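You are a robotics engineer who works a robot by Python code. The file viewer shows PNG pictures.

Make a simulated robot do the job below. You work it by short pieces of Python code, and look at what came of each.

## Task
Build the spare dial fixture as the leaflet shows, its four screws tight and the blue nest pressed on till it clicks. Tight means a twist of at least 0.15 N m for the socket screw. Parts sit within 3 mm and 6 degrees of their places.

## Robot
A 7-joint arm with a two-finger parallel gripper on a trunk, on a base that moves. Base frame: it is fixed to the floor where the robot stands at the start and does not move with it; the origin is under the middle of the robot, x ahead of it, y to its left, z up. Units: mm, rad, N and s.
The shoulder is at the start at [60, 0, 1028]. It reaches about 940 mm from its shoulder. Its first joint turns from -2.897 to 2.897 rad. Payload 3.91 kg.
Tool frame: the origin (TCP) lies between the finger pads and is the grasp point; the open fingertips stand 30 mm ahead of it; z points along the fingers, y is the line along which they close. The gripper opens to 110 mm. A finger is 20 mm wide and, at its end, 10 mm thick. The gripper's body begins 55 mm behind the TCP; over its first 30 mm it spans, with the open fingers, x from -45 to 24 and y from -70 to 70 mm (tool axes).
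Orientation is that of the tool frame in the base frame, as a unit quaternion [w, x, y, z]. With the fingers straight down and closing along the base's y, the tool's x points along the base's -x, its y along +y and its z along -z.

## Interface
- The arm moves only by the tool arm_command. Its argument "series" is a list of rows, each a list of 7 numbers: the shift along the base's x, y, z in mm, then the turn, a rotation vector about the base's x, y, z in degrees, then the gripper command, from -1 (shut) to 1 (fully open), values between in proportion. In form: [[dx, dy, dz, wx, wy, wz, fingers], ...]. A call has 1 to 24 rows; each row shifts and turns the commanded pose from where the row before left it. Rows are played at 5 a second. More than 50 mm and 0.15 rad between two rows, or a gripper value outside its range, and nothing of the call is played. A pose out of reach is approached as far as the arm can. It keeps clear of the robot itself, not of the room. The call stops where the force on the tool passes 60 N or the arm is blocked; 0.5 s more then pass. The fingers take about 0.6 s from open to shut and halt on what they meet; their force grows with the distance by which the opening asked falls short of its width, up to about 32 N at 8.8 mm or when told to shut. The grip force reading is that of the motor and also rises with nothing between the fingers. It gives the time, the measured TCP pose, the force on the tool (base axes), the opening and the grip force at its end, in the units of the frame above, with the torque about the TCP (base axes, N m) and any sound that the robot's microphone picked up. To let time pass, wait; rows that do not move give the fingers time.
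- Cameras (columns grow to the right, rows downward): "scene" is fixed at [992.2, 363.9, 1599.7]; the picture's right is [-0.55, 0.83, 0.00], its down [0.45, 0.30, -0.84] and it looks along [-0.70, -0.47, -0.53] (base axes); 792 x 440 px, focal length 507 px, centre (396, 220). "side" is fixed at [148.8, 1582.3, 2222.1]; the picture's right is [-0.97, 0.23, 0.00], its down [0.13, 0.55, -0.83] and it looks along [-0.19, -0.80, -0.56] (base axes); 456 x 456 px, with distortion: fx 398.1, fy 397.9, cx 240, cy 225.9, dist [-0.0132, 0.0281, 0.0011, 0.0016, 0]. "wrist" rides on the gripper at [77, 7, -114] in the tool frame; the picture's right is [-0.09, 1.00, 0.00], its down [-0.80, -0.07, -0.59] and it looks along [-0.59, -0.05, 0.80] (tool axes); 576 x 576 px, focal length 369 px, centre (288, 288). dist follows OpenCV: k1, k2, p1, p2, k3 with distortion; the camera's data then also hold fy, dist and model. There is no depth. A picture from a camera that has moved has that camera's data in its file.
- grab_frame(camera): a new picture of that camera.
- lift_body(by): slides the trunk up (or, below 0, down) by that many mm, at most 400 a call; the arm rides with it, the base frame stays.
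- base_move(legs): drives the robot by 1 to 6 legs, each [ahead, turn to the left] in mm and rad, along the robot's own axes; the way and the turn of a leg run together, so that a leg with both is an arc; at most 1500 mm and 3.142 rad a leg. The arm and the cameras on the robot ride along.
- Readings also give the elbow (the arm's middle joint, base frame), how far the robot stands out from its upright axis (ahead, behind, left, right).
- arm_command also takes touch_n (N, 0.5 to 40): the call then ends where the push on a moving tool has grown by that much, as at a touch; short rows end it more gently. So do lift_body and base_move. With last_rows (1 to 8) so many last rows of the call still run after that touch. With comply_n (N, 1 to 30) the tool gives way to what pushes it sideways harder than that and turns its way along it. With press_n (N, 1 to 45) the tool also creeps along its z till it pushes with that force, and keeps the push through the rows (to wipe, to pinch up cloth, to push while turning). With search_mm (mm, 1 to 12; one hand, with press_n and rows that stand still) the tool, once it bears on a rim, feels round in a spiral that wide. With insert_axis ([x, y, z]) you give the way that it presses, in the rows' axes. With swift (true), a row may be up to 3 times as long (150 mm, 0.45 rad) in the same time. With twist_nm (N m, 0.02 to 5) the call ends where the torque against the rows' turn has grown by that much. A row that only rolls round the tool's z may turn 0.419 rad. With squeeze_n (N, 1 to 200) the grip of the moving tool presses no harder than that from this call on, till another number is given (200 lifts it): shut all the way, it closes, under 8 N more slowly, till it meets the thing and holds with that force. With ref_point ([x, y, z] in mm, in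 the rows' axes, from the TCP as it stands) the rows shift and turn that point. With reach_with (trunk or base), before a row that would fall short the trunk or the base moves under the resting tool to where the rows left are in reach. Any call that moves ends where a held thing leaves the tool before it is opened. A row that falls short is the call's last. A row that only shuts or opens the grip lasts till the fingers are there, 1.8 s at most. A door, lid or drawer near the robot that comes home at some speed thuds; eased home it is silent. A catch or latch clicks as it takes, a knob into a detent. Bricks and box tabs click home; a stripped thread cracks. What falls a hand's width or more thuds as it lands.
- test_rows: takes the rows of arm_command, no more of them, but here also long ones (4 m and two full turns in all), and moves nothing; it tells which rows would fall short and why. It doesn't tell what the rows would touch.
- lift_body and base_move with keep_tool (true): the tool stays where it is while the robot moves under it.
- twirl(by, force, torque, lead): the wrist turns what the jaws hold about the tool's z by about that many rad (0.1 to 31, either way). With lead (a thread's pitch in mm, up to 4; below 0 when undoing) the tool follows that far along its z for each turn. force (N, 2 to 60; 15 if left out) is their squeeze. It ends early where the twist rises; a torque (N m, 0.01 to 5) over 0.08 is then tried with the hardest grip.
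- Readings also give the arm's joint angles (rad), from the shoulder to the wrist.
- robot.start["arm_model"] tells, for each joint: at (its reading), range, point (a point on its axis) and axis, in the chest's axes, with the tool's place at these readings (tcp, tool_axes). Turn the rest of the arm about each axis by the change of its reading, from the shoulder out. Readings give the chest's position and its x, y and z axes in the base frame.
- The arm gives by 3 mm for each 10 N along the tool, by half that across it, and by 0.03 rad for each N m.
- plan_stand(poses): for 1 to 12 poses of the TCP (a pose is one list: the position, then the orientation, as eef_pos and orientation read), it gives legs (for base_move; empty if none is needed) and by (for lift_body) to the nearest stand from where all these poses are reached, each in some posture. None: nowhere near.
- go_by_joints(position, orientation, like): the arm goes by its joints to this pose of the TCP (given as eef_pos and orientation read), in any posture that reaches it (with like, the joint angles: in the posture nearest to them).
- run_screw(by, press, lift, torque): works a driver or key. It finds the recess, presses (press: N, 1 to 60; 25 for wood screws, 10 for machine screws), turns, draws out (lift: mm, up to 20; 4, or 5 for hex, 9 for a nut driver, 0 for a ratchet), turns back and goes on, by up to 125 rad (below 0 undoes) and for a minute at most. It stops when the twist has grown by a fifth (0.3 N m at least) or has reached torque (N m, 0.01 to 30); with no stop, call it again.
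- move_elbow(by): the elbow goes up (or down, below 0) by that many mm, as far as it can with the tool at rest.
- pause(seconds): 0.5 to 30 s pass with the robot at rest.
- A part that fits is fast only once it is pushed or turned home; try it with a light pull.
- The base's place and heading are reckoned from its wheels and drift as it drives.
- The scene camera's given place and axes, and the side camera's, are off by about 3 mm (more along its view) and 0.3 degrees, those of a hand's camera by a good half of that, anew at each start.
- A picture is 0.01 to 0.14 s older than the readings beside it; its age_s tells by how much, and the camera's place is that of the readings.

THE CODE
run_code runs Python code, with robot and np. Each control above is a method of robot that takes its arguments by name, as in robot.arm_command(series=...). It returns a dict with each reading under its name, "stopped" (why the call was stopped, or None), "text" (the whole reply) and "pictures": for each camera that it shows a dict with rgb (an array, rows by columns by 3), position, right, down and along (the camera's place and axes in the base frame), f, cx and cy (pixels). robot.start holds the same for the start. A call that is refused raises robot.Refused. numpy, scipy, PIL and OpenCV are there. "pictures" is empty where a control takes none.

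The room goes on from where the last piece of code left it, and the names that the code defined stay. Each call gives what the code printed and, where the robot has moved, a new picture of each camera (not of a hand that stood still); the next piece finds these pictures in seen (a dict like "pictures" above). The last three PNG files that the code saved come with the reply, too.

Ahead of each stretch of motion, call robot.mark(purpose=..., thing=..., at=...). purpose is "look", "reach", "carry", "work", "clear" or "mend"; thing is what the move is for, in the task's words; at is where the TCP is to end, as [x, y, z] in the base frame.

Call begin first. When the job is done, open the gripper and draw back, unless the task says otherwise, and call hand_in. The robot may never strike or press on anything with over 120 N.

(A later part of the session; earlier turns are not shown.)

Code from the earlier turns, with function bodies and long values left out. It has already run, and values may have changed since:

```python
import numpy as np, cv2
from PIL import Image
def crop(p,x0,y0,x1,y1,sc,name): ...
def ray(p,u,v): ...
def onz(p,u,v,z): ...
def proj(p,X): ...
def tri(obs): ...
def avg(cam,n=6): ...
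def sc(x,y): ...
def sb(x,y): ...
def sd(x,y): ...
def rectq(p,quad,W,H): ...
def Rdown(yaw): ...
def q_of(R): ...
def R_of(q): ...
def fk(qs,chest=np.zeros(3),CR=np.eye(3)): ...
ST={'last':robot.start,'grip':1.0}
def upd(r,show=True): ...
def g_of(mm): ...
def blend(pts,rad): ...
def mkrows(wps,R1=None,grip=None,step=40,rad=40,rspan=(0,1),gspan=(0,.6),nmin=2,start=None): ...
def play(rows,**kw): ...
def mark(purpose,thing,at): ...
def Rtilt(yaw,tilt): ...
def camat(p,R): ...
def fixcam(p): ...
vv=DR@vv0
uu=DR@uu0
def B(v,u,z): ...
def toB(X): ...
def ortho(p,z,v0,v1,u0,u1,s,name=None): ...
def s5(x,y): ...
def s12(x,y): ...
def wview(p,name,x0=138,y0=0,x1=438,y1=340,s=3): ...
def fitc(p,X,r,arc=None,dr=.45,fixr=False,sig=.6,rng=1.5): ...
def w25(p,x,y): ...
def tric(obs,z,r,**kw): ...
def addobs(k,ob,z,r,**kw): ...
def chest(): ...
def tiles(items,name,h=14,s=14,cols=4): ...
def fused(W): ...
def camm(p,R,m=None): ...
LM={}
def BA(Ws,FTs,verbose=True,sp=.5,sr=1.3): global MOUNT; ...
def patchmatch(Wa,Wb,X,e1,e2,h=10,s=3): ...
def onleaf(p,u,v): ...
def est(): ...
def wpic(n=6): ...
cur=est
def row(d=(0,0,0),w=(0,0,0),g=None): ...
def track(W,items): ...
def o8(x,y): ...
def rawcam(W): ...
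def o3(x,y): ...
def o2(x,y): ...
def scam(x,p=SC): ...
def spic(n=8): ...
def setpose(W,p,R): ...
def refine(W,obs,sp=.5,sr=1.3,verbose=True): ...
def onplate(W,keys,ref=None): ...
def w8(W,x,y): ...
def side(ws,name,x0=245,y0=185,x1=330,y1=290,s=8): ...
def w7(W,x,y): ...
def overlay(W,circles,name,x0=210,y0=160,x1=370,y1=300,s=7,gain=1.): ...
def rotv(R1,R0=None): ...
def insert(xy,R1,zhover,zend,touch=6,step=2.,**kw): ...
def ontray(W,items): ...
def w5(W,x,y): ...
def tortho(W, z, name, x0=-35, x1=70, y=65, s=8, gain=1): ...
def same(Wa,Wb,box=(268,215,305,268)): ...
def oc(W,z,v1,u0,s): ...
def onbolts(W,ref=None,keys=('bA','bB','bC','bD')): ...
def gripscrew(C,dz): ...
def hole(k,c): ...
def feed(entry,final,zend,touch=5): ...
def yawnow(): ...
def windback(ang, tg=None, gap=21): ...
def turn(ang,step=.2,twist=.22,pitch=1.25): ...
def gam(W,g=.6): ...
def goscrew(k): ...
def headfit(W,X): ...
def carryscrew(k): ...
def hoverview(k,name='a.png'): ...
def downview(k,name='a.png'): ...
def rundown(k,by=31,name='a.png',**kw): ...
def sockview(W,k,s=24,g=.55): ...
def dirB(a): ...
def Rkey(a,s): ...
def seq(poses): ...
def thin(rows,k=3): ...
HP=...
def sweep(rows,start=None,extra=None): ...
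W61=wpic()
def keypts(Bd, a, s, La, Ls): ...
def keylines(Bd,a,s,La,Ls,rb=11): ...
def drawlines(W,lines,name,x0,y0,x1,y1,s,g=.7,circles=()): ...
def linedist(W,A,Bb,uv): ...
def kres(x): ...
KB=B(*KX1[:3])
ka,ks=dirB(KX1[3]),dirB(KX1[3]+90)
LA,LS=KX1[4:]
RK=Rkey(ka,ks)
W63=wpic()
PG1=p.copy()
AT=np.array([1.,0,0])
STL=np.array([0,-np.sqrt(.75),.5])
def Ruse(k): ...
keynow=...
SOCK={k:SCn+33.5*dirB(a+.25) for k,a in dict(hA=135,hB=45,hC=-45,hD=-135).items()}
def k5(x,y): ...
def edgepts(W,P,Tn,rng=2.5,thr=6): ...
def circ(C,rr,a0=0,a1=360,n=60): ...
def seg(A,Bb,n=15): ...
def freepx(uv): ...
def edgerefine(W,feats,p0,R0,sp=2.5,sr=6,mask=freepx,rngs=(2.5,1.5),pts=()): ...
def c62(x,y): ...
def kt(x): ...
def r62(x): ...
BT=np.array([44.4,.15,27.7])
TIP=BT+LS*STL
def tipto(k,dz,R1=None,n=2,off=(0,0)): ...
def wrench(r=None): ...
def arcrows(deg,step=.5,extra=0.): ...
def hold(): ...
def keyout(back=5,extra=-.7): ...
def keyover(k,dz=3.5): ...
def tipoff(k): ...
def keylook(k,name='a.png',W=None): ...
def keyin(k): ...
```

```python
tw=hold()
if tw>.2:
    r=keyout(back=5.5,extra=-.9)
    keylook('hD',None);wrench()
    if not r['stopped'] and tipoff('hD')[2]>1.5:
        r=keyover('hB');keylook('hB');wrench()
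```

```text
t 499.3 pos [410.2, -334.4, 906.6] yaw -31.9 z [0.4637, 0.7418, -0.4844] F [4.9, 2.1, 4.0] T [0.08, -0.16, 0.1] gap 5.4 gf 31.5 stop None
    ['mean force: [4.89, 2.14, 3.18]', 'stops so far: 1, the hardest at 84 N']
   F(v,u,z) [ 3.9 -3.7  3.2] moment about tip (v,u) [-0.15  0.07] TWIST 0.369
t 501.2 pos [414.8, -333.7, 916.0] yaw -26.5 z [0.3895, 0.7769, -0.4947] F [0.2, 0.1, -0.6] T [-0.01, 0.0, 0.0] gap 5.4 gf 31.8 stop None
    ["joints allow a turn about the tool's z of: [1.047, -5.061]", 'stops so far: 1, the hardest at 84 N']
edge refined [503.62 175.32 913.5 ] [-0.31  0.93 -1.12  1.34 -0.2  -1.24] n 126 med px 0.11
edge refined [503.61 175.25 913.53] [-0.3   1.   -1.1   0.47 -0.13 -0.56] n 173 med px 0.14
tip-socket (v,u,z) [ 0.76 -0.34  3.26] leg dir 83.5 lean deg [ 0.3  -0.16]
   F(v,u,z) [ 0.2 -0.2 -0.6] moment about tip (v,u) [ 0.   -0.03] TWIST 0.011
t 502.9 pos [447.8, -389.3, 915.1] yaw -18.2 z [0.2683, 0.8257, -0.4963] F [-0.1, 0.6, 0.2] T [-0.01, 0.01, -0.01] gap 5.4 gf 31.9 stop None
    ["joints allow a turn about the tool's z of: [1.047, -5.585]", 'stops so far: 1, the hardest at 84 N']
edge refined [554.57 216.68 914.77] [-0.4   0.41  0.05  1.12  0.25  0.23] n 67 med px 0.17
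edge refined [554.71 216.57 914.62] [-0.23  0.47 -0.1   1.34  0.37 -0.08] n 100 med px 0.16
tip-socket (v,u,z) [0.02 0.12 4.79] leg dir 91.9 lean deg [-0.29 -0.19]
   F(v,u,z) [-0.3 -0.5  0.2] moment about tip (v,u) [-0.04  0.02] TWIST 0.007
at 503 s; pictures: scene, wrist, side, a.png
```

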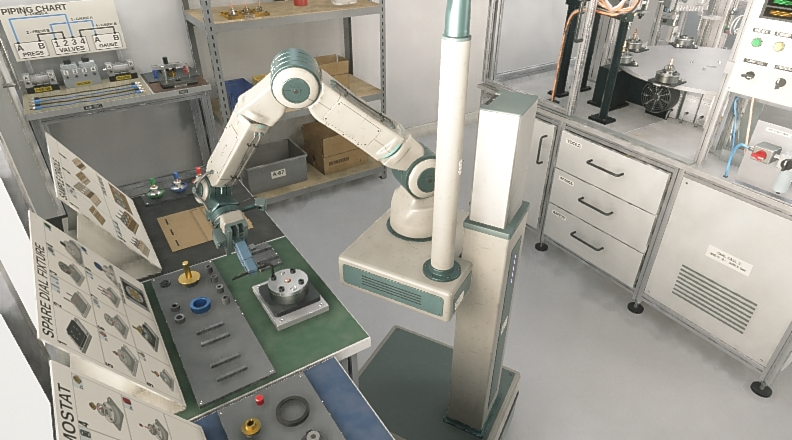

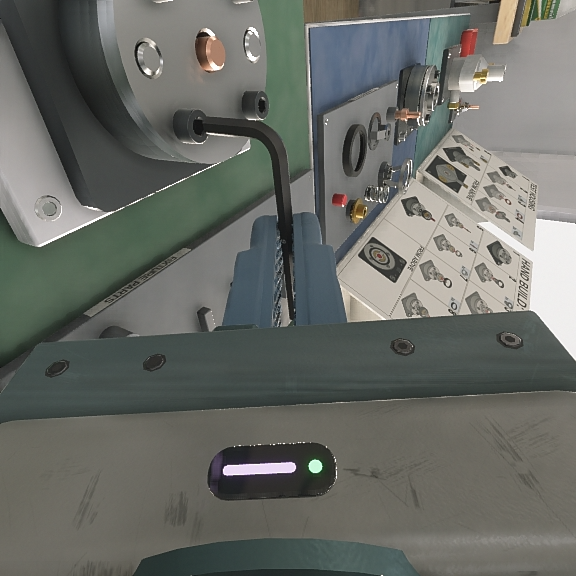

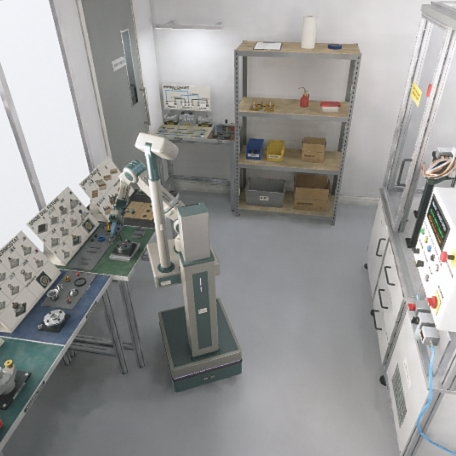

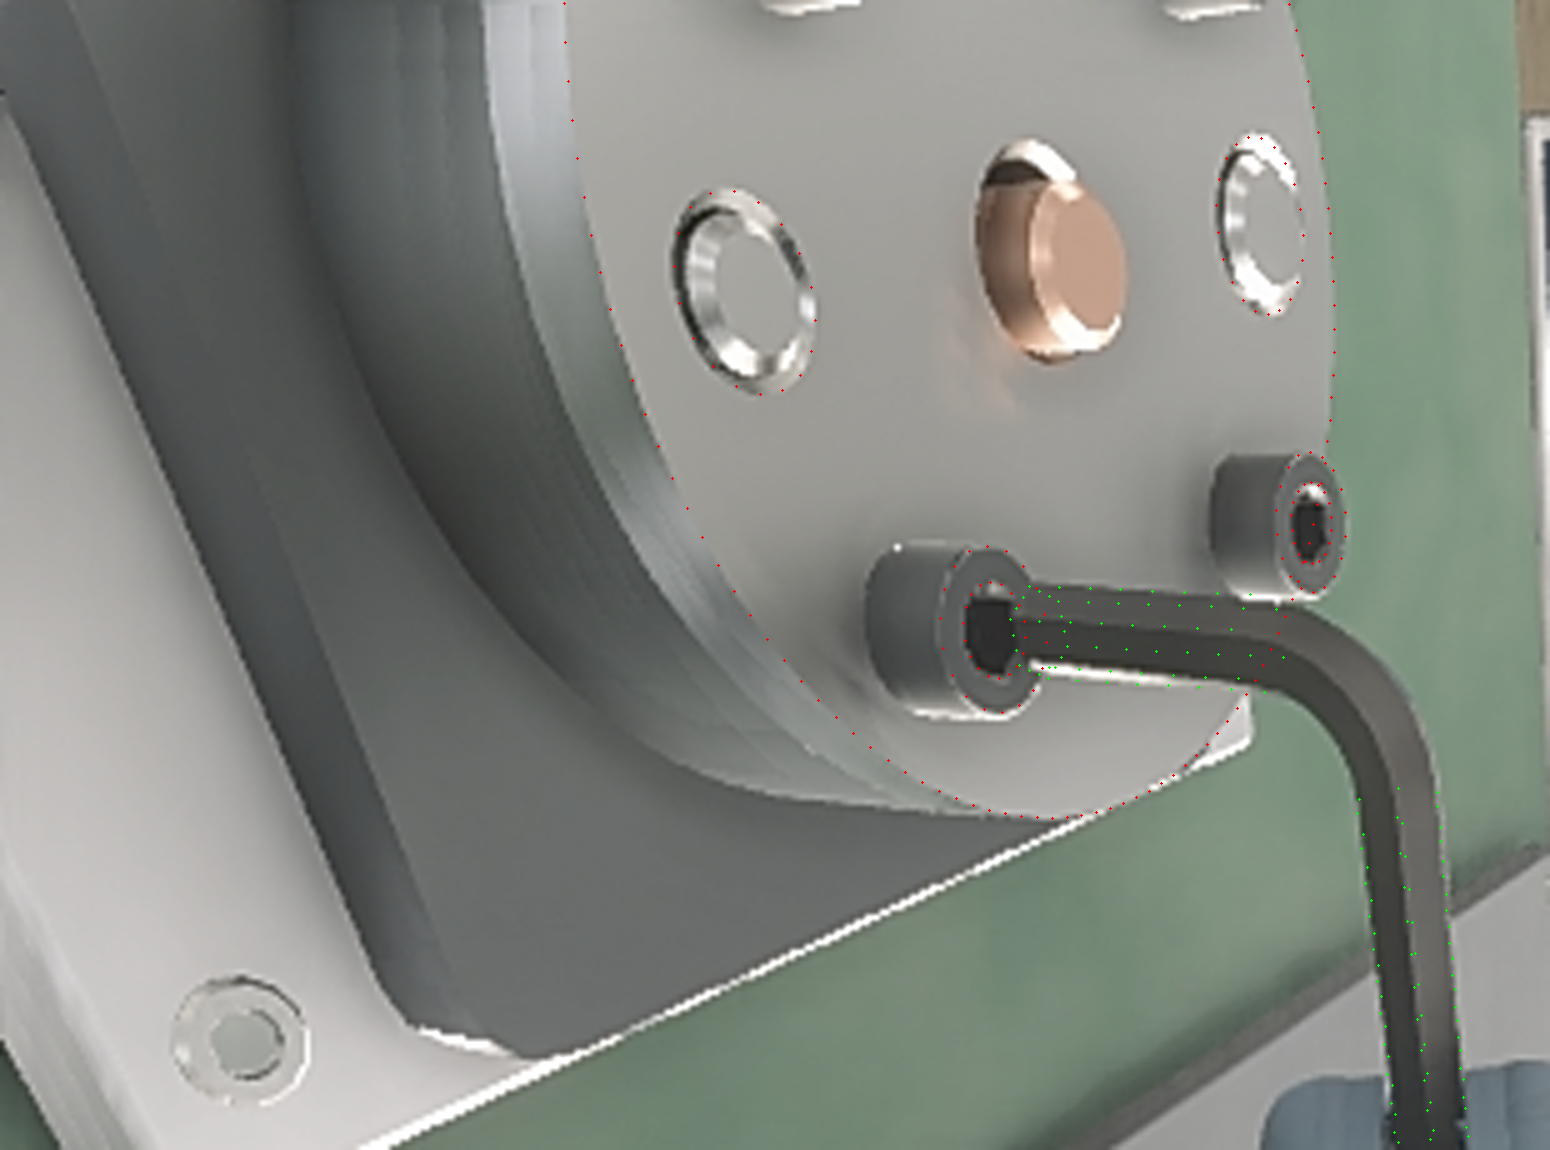

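```python
mark('work','hex key and socket screw',SOCK['hB']-[0,0,4]-Ruse('hB')@TIP)
r=play(tipto('hB',.9,n=2,off=(.3,-.3))+[row((0,0,-.6))]*8,touch_n=3.5)
keylook('hB');wrench()
```

```text
t 505.3 pos [447.7, -387.9, 907.4] yaw -18.1 z [0.2695, 0.8234, -0.4993] F [1.5, -0.9, 0.7] T [-0.05, -0.05, -0.01] gap 5.4 gf 31.8 stop None
    ["joints allow a turn about the tool's z of: [1.047, -5.585]", 'stops so far: 1, the hardest at 84 N']
edge refined [554.65 216.15 906.59] [ 0.07 -0.5   0.09  0.31 -0.08  0.1 ] n 65 med px 0.11
edge refined [554.74 216.03 906.43] [ 0.19 -0.42 -0.06  0.45  0.16 -0.24] n 106 med px 0.15
tip-socket (v,u,z) [ 0.38 -0.19 -3.83] leg dir 91.9 lean deg [0.12 0.08]
   F(v,u,z) [1.7 0.3 0.7] moment about tip (v,u) [-0.03  0.02] TWIST 0.014
at 505 s; pictures: scene, wrist, side, a.png
```

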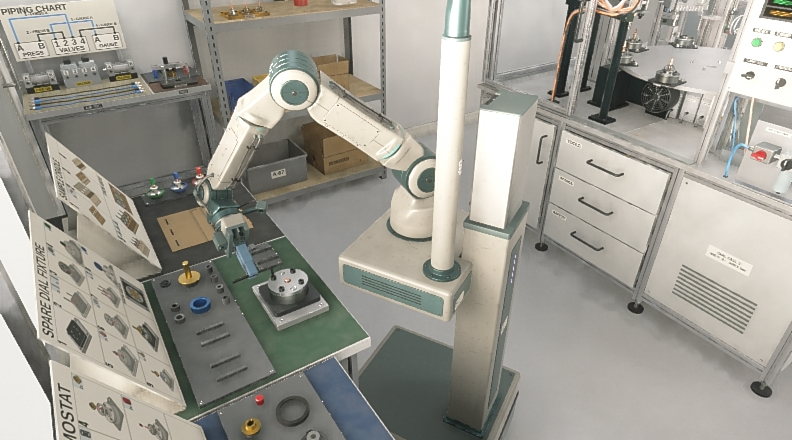

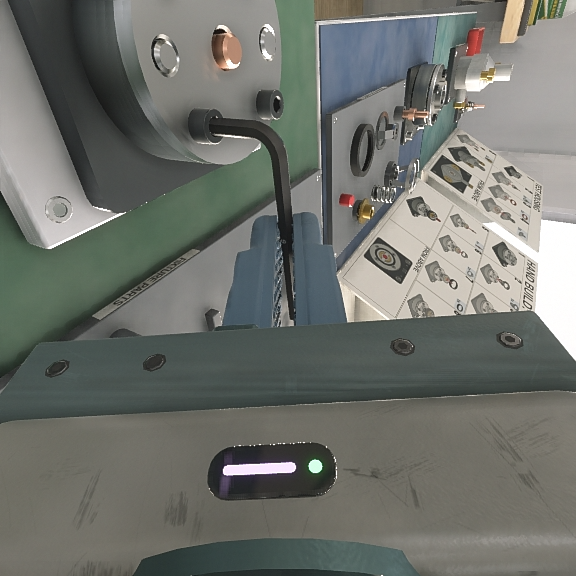

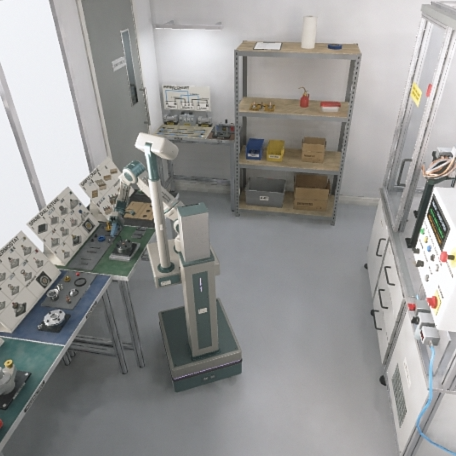

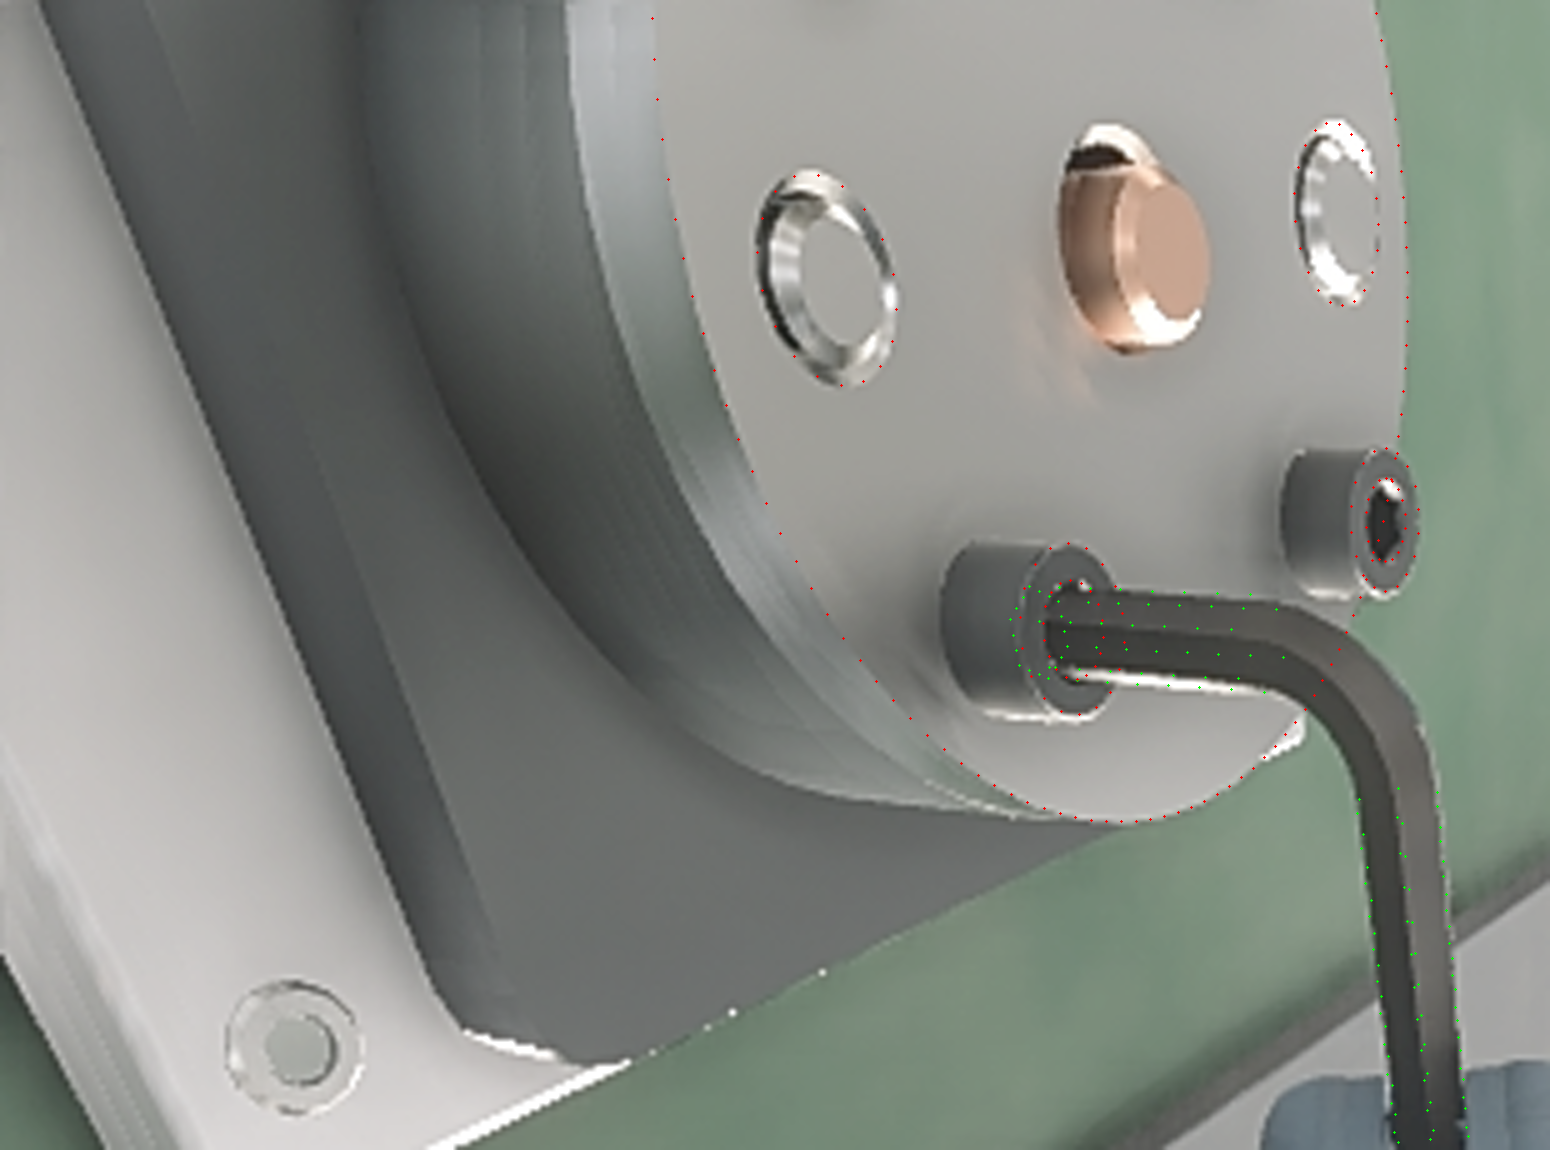

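```python
mark('work','socket screw',cur()[0])
r=play(arcrows(10.5,.5,extra=.8),twist_nm=.22)
keylook('hB');wrench()
```

```text
t 509.7 pos [441.8, -393.2, 908.0] yaw -28.0 z [0.4111, 0.7645, -0.4965] F [2.2, 3.8, 0.0] T [0.03, -0.2, 0.02] gap 5.3 gf 31.9 stop None
    ["joints allow a turn about the tool's z of: [1.047, -5.585]", 'stops so far: 1, the hardest at 84 N']
edge refined [549.64 222.81 906.89] [-0.47  0.65 -0.39  0.99  0.08  0.28] n 65 med px 0.11
edge refined [549.83 222.58 906.79] [-0.21  0.81 -0.48  0.44  0.41  1.67] n 101 med px 0.21
tip-socket (v,u,z) [ 0.26 -0.97 -3.73] leg dir 82.1 lean deg [0.51 0.05]
   F(v,u,z) [ 0.8 -4.3  0. ] moment about tip (v,u) [-0.1   0.14] TWIST 0.217
at 510 s; pictures: scene, wrist, side, a.png
```

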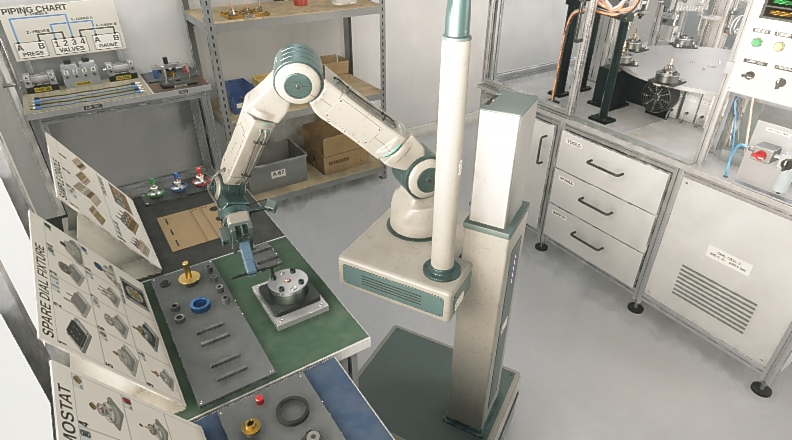

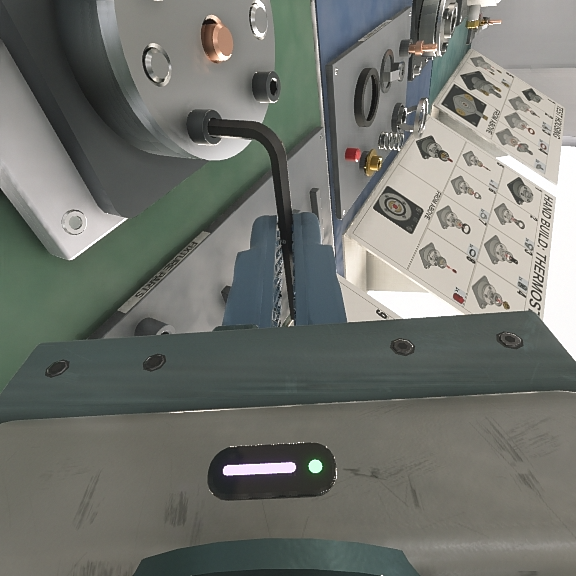

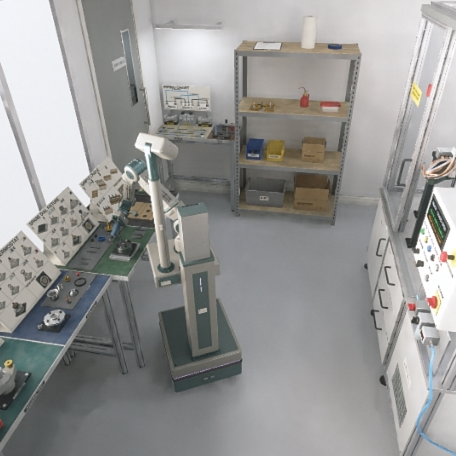

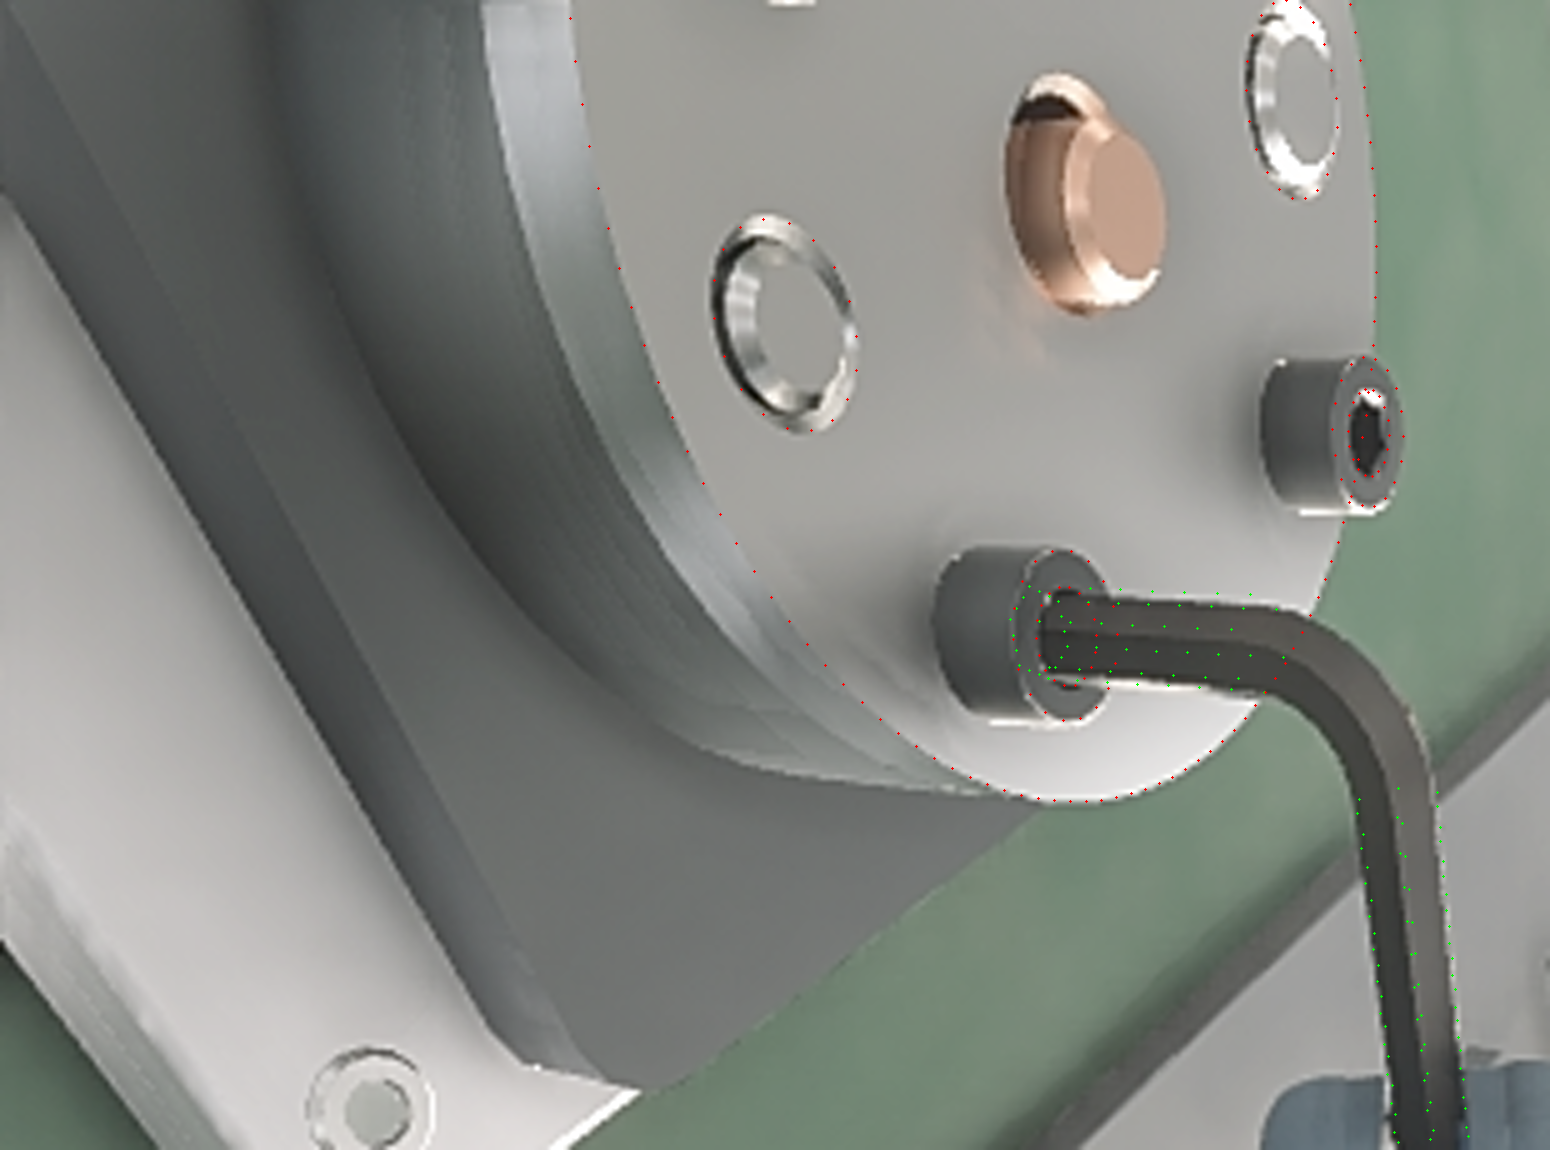

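```python
r=play(arcrows(1.5,.5,extra=.2),twist_nm=.15)
keylook('hB',None);wrench();tw=hold()
print(toB(PG1),np.round(RK,3),toB(KB),ka,ks,LA,LS,BT,AT,STL,TIP)
print(ST['last']['joint angles'])
```

```text
t 510.5 pos [440.5, -392.8, 908.3] yaw -29.9 z [0.4352, 0.7495, -0.4989] F [3.1, 3.9, 1.2] T [-0.06, -0.32, 0.11] gap 5.3 gf 32.4 stop None
    ["joints allow a turn about the tool's z of: [1.047, -5.585]", 'stops so far: 1, the hardest at 84 N']
edge refined [548.7  224.08 906.88] [-0.68  0.62  0.03  0.76 -0.53  0.31] n 65 med px 0.13
edge refined [548.81 223.97 906.85] [-0.53  0.69  0.    0.39  0.    1.17] n 95 med px 0.14
tip-socket (v,u,z) [ 0.17 -0.86 -3.63] leg dir 80.2 lean deg [0.4  0.13]
   F(v,u,z) [ 1.6 -4.7  1.2] moment about tip (v,u) [-0.2  0.3] TWIST 0.345
t 511.1 pos [440.5, -392.8, 908.2] yaw -29.8 z [0.4328, 0.7507, -0.499] F [2.6, 4.1, 0.0] T [-0.02, -0.29, 0.04] gap 5.3 gf 31.7 stop None
    ['mean force: [3.15, 3.88, 0.29]', 'stops so far: 1, the hardest at 84 N']
   F(v,u,z) [ 1.6 -4.7  0.3] moment about tip (v,u) [-0.15  0.22] TWIST 0.276
[445.21 364.96 841.65] [[-0.42 -0.79  0.45]
 [-0.91  0.36 -0.21]
 [ 0.   -0.5  -0.87]] [456.3  410.62 818.2 ] [-0.42 -0.91  0.  ] [ 0.91 -0.42  0.  ] 90.93913960704413 32.41543817664748 [44.4   0.15 27.7 ] [1. 0. 0.] [ 0.   -0.87  0.5 ] [ 44.4  -27.92  43.91]
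[-0.881, 0.702, -0.339, 1.993, -1.936, -1.407, 1.969]
at 511 s; pictures: scene, wrist, side
```

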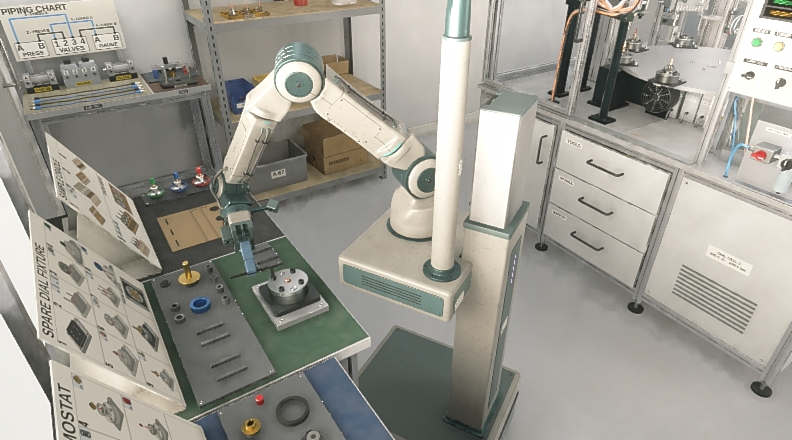

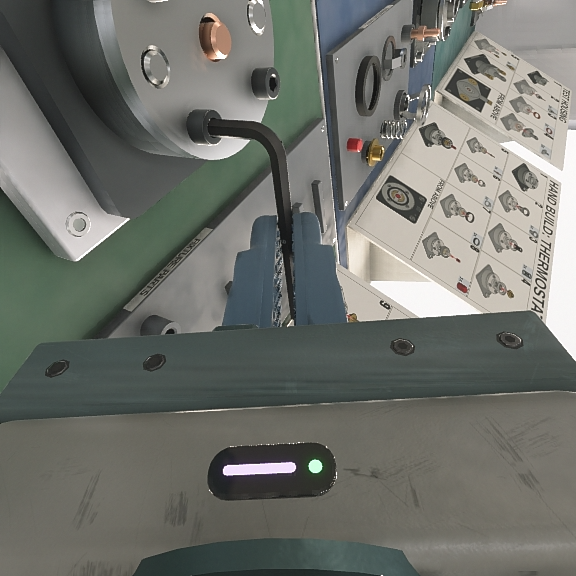

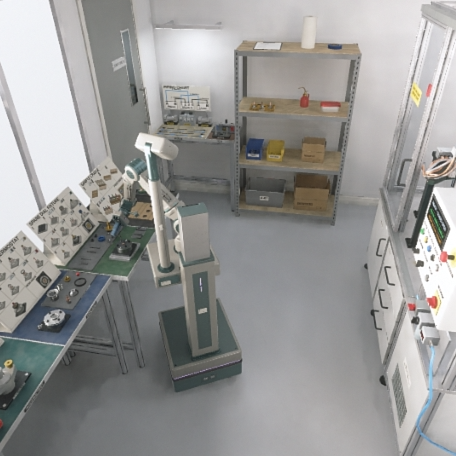

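```python
r=keyout(back=6,extra=-1.)
keylook('hB');wrench()
p0,R0=cur();print(toB(p0))
PR=PG1+3*vv-3*uu
ph=PR+10*vv+[0,0,35]
wps=[p0+[0,0,18]+10*uu,PR+30*vv+[0,0,80],ph]
rows=mkrows(wps,RK,step=22,rad=30,rspan=(.12,.88))
print(len(rows))
t=robot.test_rows(series=rows[:24]);print(t['text'])
```

```text
t 513.2 pos [444.1, -391.2, 916.2] yaw -24.2 z [0.3536, 0.7879, -0.5041] F [0.6, -0.7, -0.4] T [-0.03, -0.03, 0.01] gap 5.3 gf 31.9 stop None
    ["joints allow a turn about the tool's z of: [1.047, -5.585]", 'stops so far: 1, the hardest at 84 N']
edge refined [551.09 220.36 914.78] [-0.88 -0.29 -0.42  0.5   0.01 -0.02] n 69 med px 0.11
edge refined [551.15 220.24 914.7 ] [-0.79 -0.19 -0.51 -0.04  0.31  0.  ] n 106 med px 0.14
tip-socket (v,u,z) [-0.72 -0.27  4.37] leg dir 85.9 lean deg [-0.02  0.45]
   F(v,u,z) [ 0.8  0.5 -0.4] moment about tip (v,u) [ 0.01 -0.02] TWIST 0.012
[551.15 220.24 914.7 ]
22
every row is in reach
at 513 s; pictures: scene, wrist, side, a.png
```

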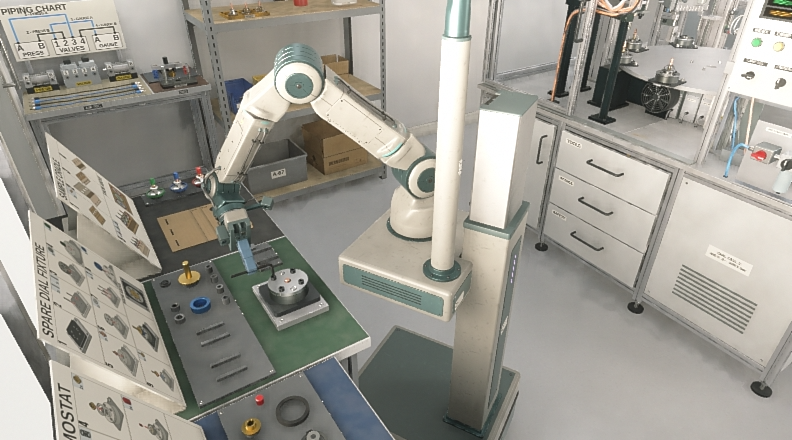

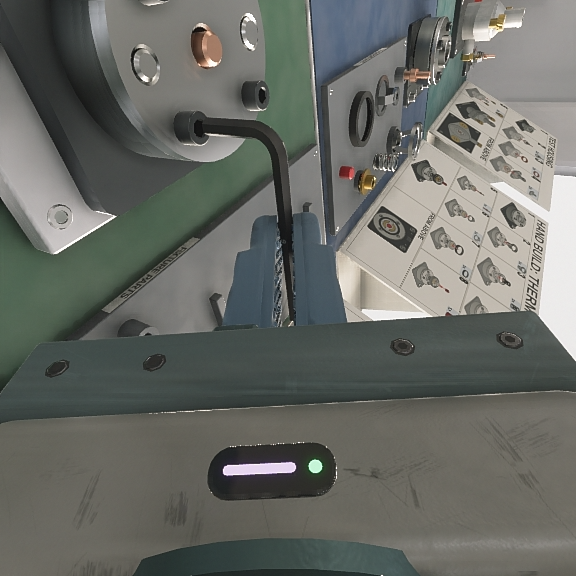

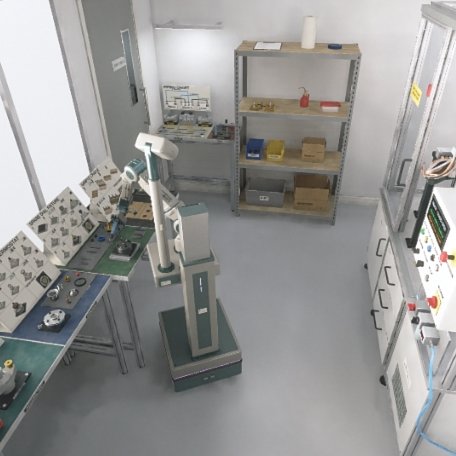

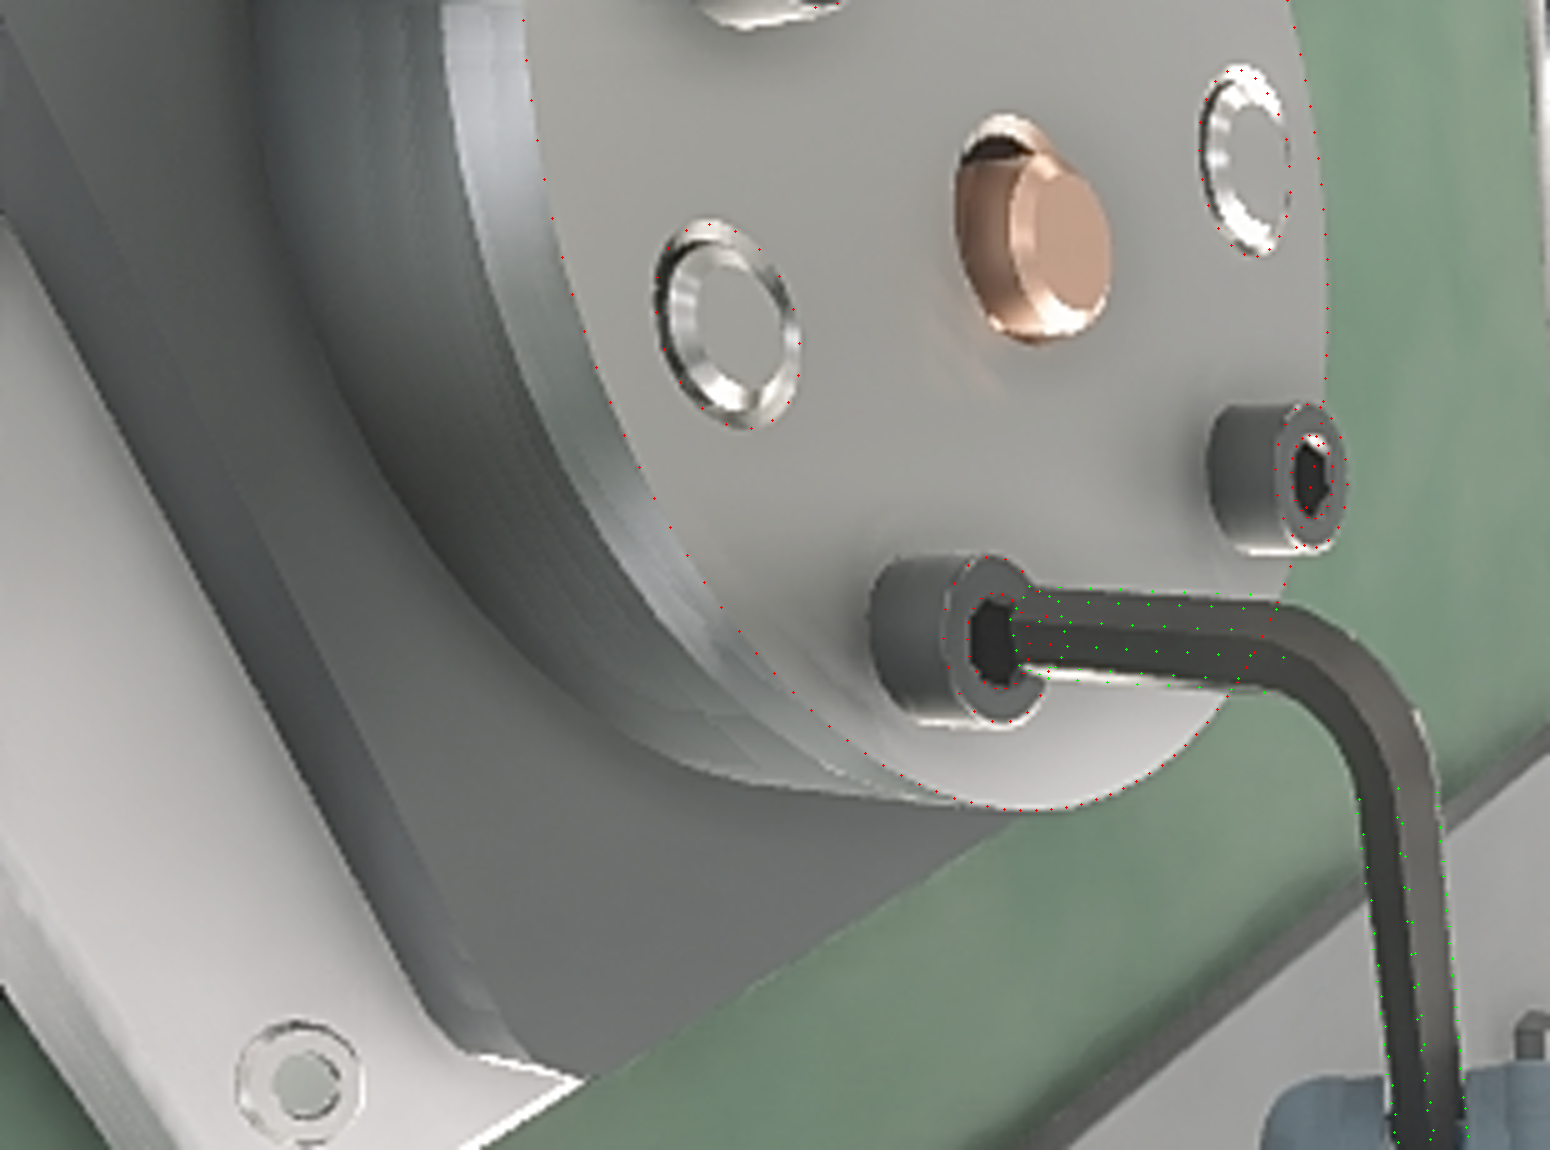

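```python
KP=np.array([TIP,BT,BT-LA*AT])
print(sweep(rows,extra=KP))
pics=[(k,np.round(toB(v['est'][0])),round(v.get('gap',0),1)) for k,v in globals().items() if isinstance(v,dict) and 'rgb' in v and 'est' in v]
for x in pics:
    if x[1][1]>300 or x[1][0]>600: print(x)
print(HP)
print({k:np.round(toB(v),1).tolist() for k,v in LM.items()})
```

```text
[ 7. 14. 19. 50. 52. 47. 48. 45. 44. 43. 44. 45. 48. 51. 55. 57. 53. 45. 36. 26. 20. 17.]
('W3', array([ 612.,  222., 1029.]), 109.7)
('W5', array([717., 231., 926.]), 35.6)
('W6', array([714., 231., 866.]), 35.6)
('W7', array([718., 228., 862.]), 10.5)
('W15', array([719., 274., 890.]), 34.1)
('W16', array([719., 275., 852.]), 8.9)
('W19', array([671.,  38., 889.]), 110.1)
('W20', array([670.,  37., 842.]), 89.4)
('W23', array([724., 327., 867.]), 42.2)
('W24', array([724., 329., 843.]), 24.0)
('W28', array([645., 294., 872.]), 30.5)
('W29', array([646., 296., 855.]), 10.8)
('W33', array([663., 147., 872.]), 110.3)
('W34', array([662., 148., 844.]), 89.4)
('W38', array([615., 235., 889.]), 32.3)
('W39', array([613., 234., 875.]), 12.2)
('W46', array([614., 281., 890.]), 25.5)
('W47', array([615., 280., 877.]), 11.7)
('W51', array([613., 327., 891.]), 26.5)
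('W52', array([614., 326., 877.]), 11.8)
('W56', array([615., 372., 890.]), 25.4)
('W57', array([615., 373., 877.]), 11.7)
('W61', array([440., 365., 859.]), 13.6)
('W62', array([444., 365., 844.]), 13.6)
('W63', array([445., 365., 842.]), 5.4)
[[ -10.   -20.    32.6]
 [ -10.    20.    32.6]
 [  10.   -20.    32.6]
 [  10.    20.    32.6]
 [ -50.   -72.   -55. ]
 [ -50.   -72.  -100. ]
 [ -50.    72.   -55. ]
 [ -50.    72.  -100. ]
 [  30.   -72.   -55. ]
 [  30.   -72.  -100. ]
 [  30.    72.   -55. ]
 [  30.    72.  -100. ]
 [  55.   -30.   -95. ]
 [  55.   -30.  -140. ]
 [  55.    45.   -95. ]
 [  55.    45.  -140. ]
 [ 105.   -30.   -95. ]
 [ 105.   -30.  -140. ]
 [ 105.    45.   -95. ]
 [ 105.    45.  -140. ]]
{'pinL': [719.2, 229.1, 849.2], 'pinS': [719.1, 274.1, 849.4], 'cflange': [645.2, 295.6, 819.0], 'blue': [668.9, 249.0, 818.9], 'disc': [662.4, 147.2, 821.3], 'discL': [687.4, 126.3, 820.6], 'discA': [695.6, 150.3, 820.4], 'discB': [659.3, 180.9, 820.5], 'discC': [665.1, 114.2, 820.6], 'bflange': [666.2, 354.3, 820.5], 'tray1': [739.8, 412.6, 804.4], 'lf1': [781.5, 342.7, 829.4], 'lf3': [781.3, 316.5, 829.8], 'lf5': [784.7, 219.3, 837.3], 'lf6': [784.5, 137.8, 838.1], 'lf7': [772.1, 62.0, 816.6], 'lf9': [768.2, 253.4, 811.0], 'lf10': [768.5, 103.0, 810.5], 's1': [614.0, 235.0, 851.4], 's2': [614.0, 280.6, 851.4], 's3': [614.1, 326.0, 851.4], 's4': [614.6, 371.6, 851.4], 'hL': [486.1, 137.2, 824.6], 'hS': [486.0, 203.2, 824.6], 'hA': [509.4, 146.4, 824.6], 'hB': [509.8, 193.9, 824.6], 'hC': [462.4, 194.1, 824.6], 'hD': [462.1, 146.4, 824.6], 'bA': [533.4, 100.9, 814.3], 'bB': [533.9, 238.7, 814.3], 'bC': [437.9, 239.3, 814.3], 'bD': [437.4, 101.1, 814.3], 'ctop': [645.2, 294.4, 836.2]}
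at 513 s; pictures: none, as the robot has not moved
```

```python
mark('carry','hex key',PR)
ph=PR+3*vv+[0,0,18]
wps=[p0+[0,0,18]+10*uu,PR+18*vv+[0,0,75],ph]
rows=mkrows(wps,RK,step=22,rad=30,rspan=(.1,.82))
print(len(rows),robot.test_rows(series=rows[:24])['text'])
r=play(rows)
W=W70=wpic();print(toB(cur()[0]),ST['last']['joint angles'],rotv(RK))
Image.fromarray(np.hstack([gam(W61,.7)['rgb'][:340],gam(W63,.7)['rgb'][:340],gam(W,.7)['rgb'][:340]])).save('b.png')
_=drawlines(W,keylines(KB,ka,ks,LA,LS)+keynow(),'a.png',130,20,450,340,4)
```

```text
23 every row is in reach
t 518.4 pos [301.8, -489.9, 858.2] yaw 65.4 z [0.4464, -0.2075, -0.8705] F [0.1, -0.5, -0.6] T [0.01, -0.02, 0.01] gap 5.3 gf 32.1 stop None
    ["joints allow a turn about the tool's z of: [6.283, -2.443]", 'stops so far: 1, the hardest at 84 N']
[451.95 359.29 858.61] [-0.67, 0.379, -0.188, 2.534, -0.915, -0.377, -1.1] [-0.04 -0.54 -0.19]
at 518 s; pictures: scene, wrist, side, b.png, a.png
```

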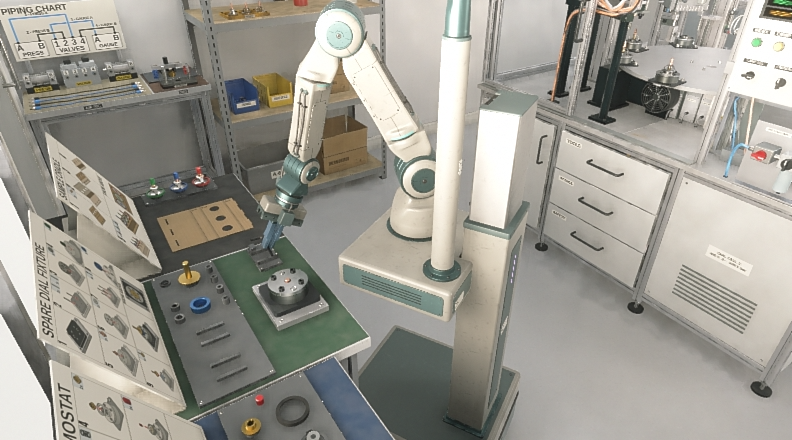

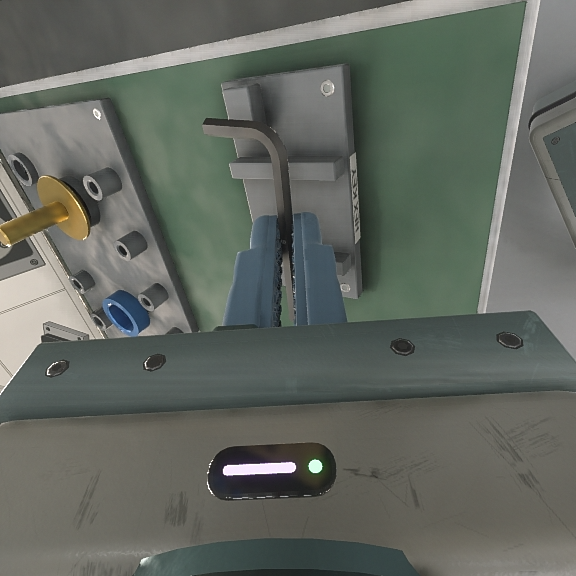

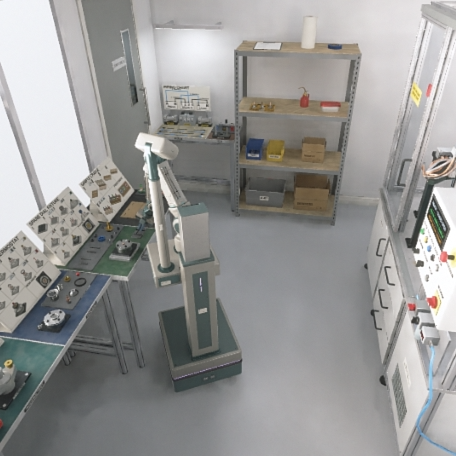

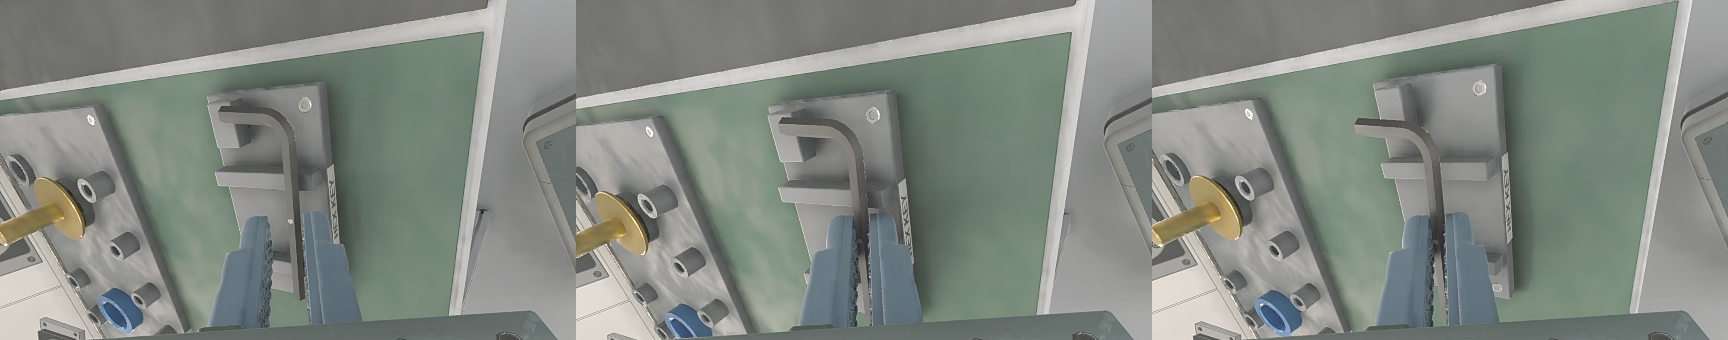

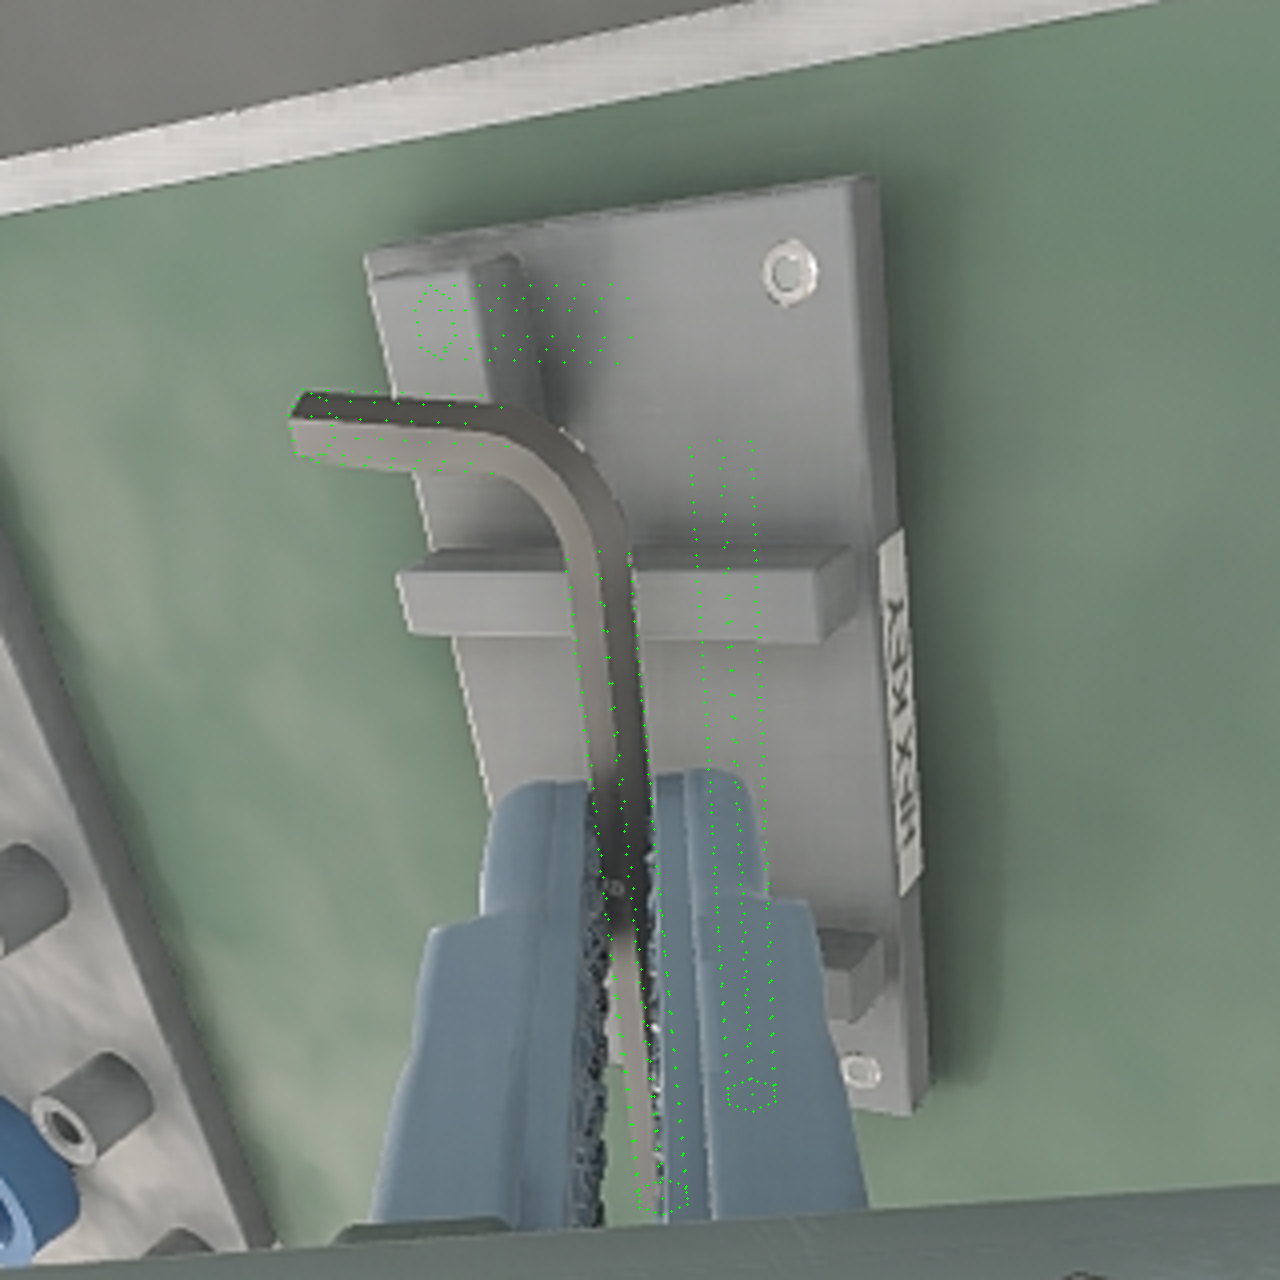

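```python
PR=PG1+2.5*vv-2*uu
r=insert(PR,RK,846,840,touch=3,step=1.)
W=W71=wpic();print(toB(cur()[0]),ST['last']['joint angles'],rotv(RK))
Image.fromarray(np.hstack([cv2.resize(np.ascontiguousarray(gam(w,.7)['rgb'][60:340,160:380]),None,fx=3.5,fy=3.5,interpolation=cv2.INTER_CUBIC) for w in(W63,W)])).save('b.png')
```

```text
t 520.9 pos [296.9, -492.2, 843.1] yaw 64.9 z [0.455, -0.2119, -0.8649] F [-0.7, 0.1, 0.5] T [0.06, 0.01, -0.01] gap 5.3 gf 32.2 stop stopped in row 10: the force on the tool changed by as much as was asked; the commanded pose now lies on the row's line, as far along as the tool got
    ["joints allow a turn about the tool's z of: [6.283, -2.793]", 'stops so far: 1, the hardest at 84 N', "stopped in row 10: the force on the tool changed by as much as was asked; the commanded pose now lies on the row's line, as far along as the tool got"]
   B [448.09 362.81 843.14] Fvu [-0.7  0.1  0.5]
[448.1  363.02 843.11] [-0.688, 0.436, -0.23, 2.545, -0.838, -0.452, -1.182] [0.04 0.14 0.34]
at 521 s; pictures: scene, wrist, side, b.png
```

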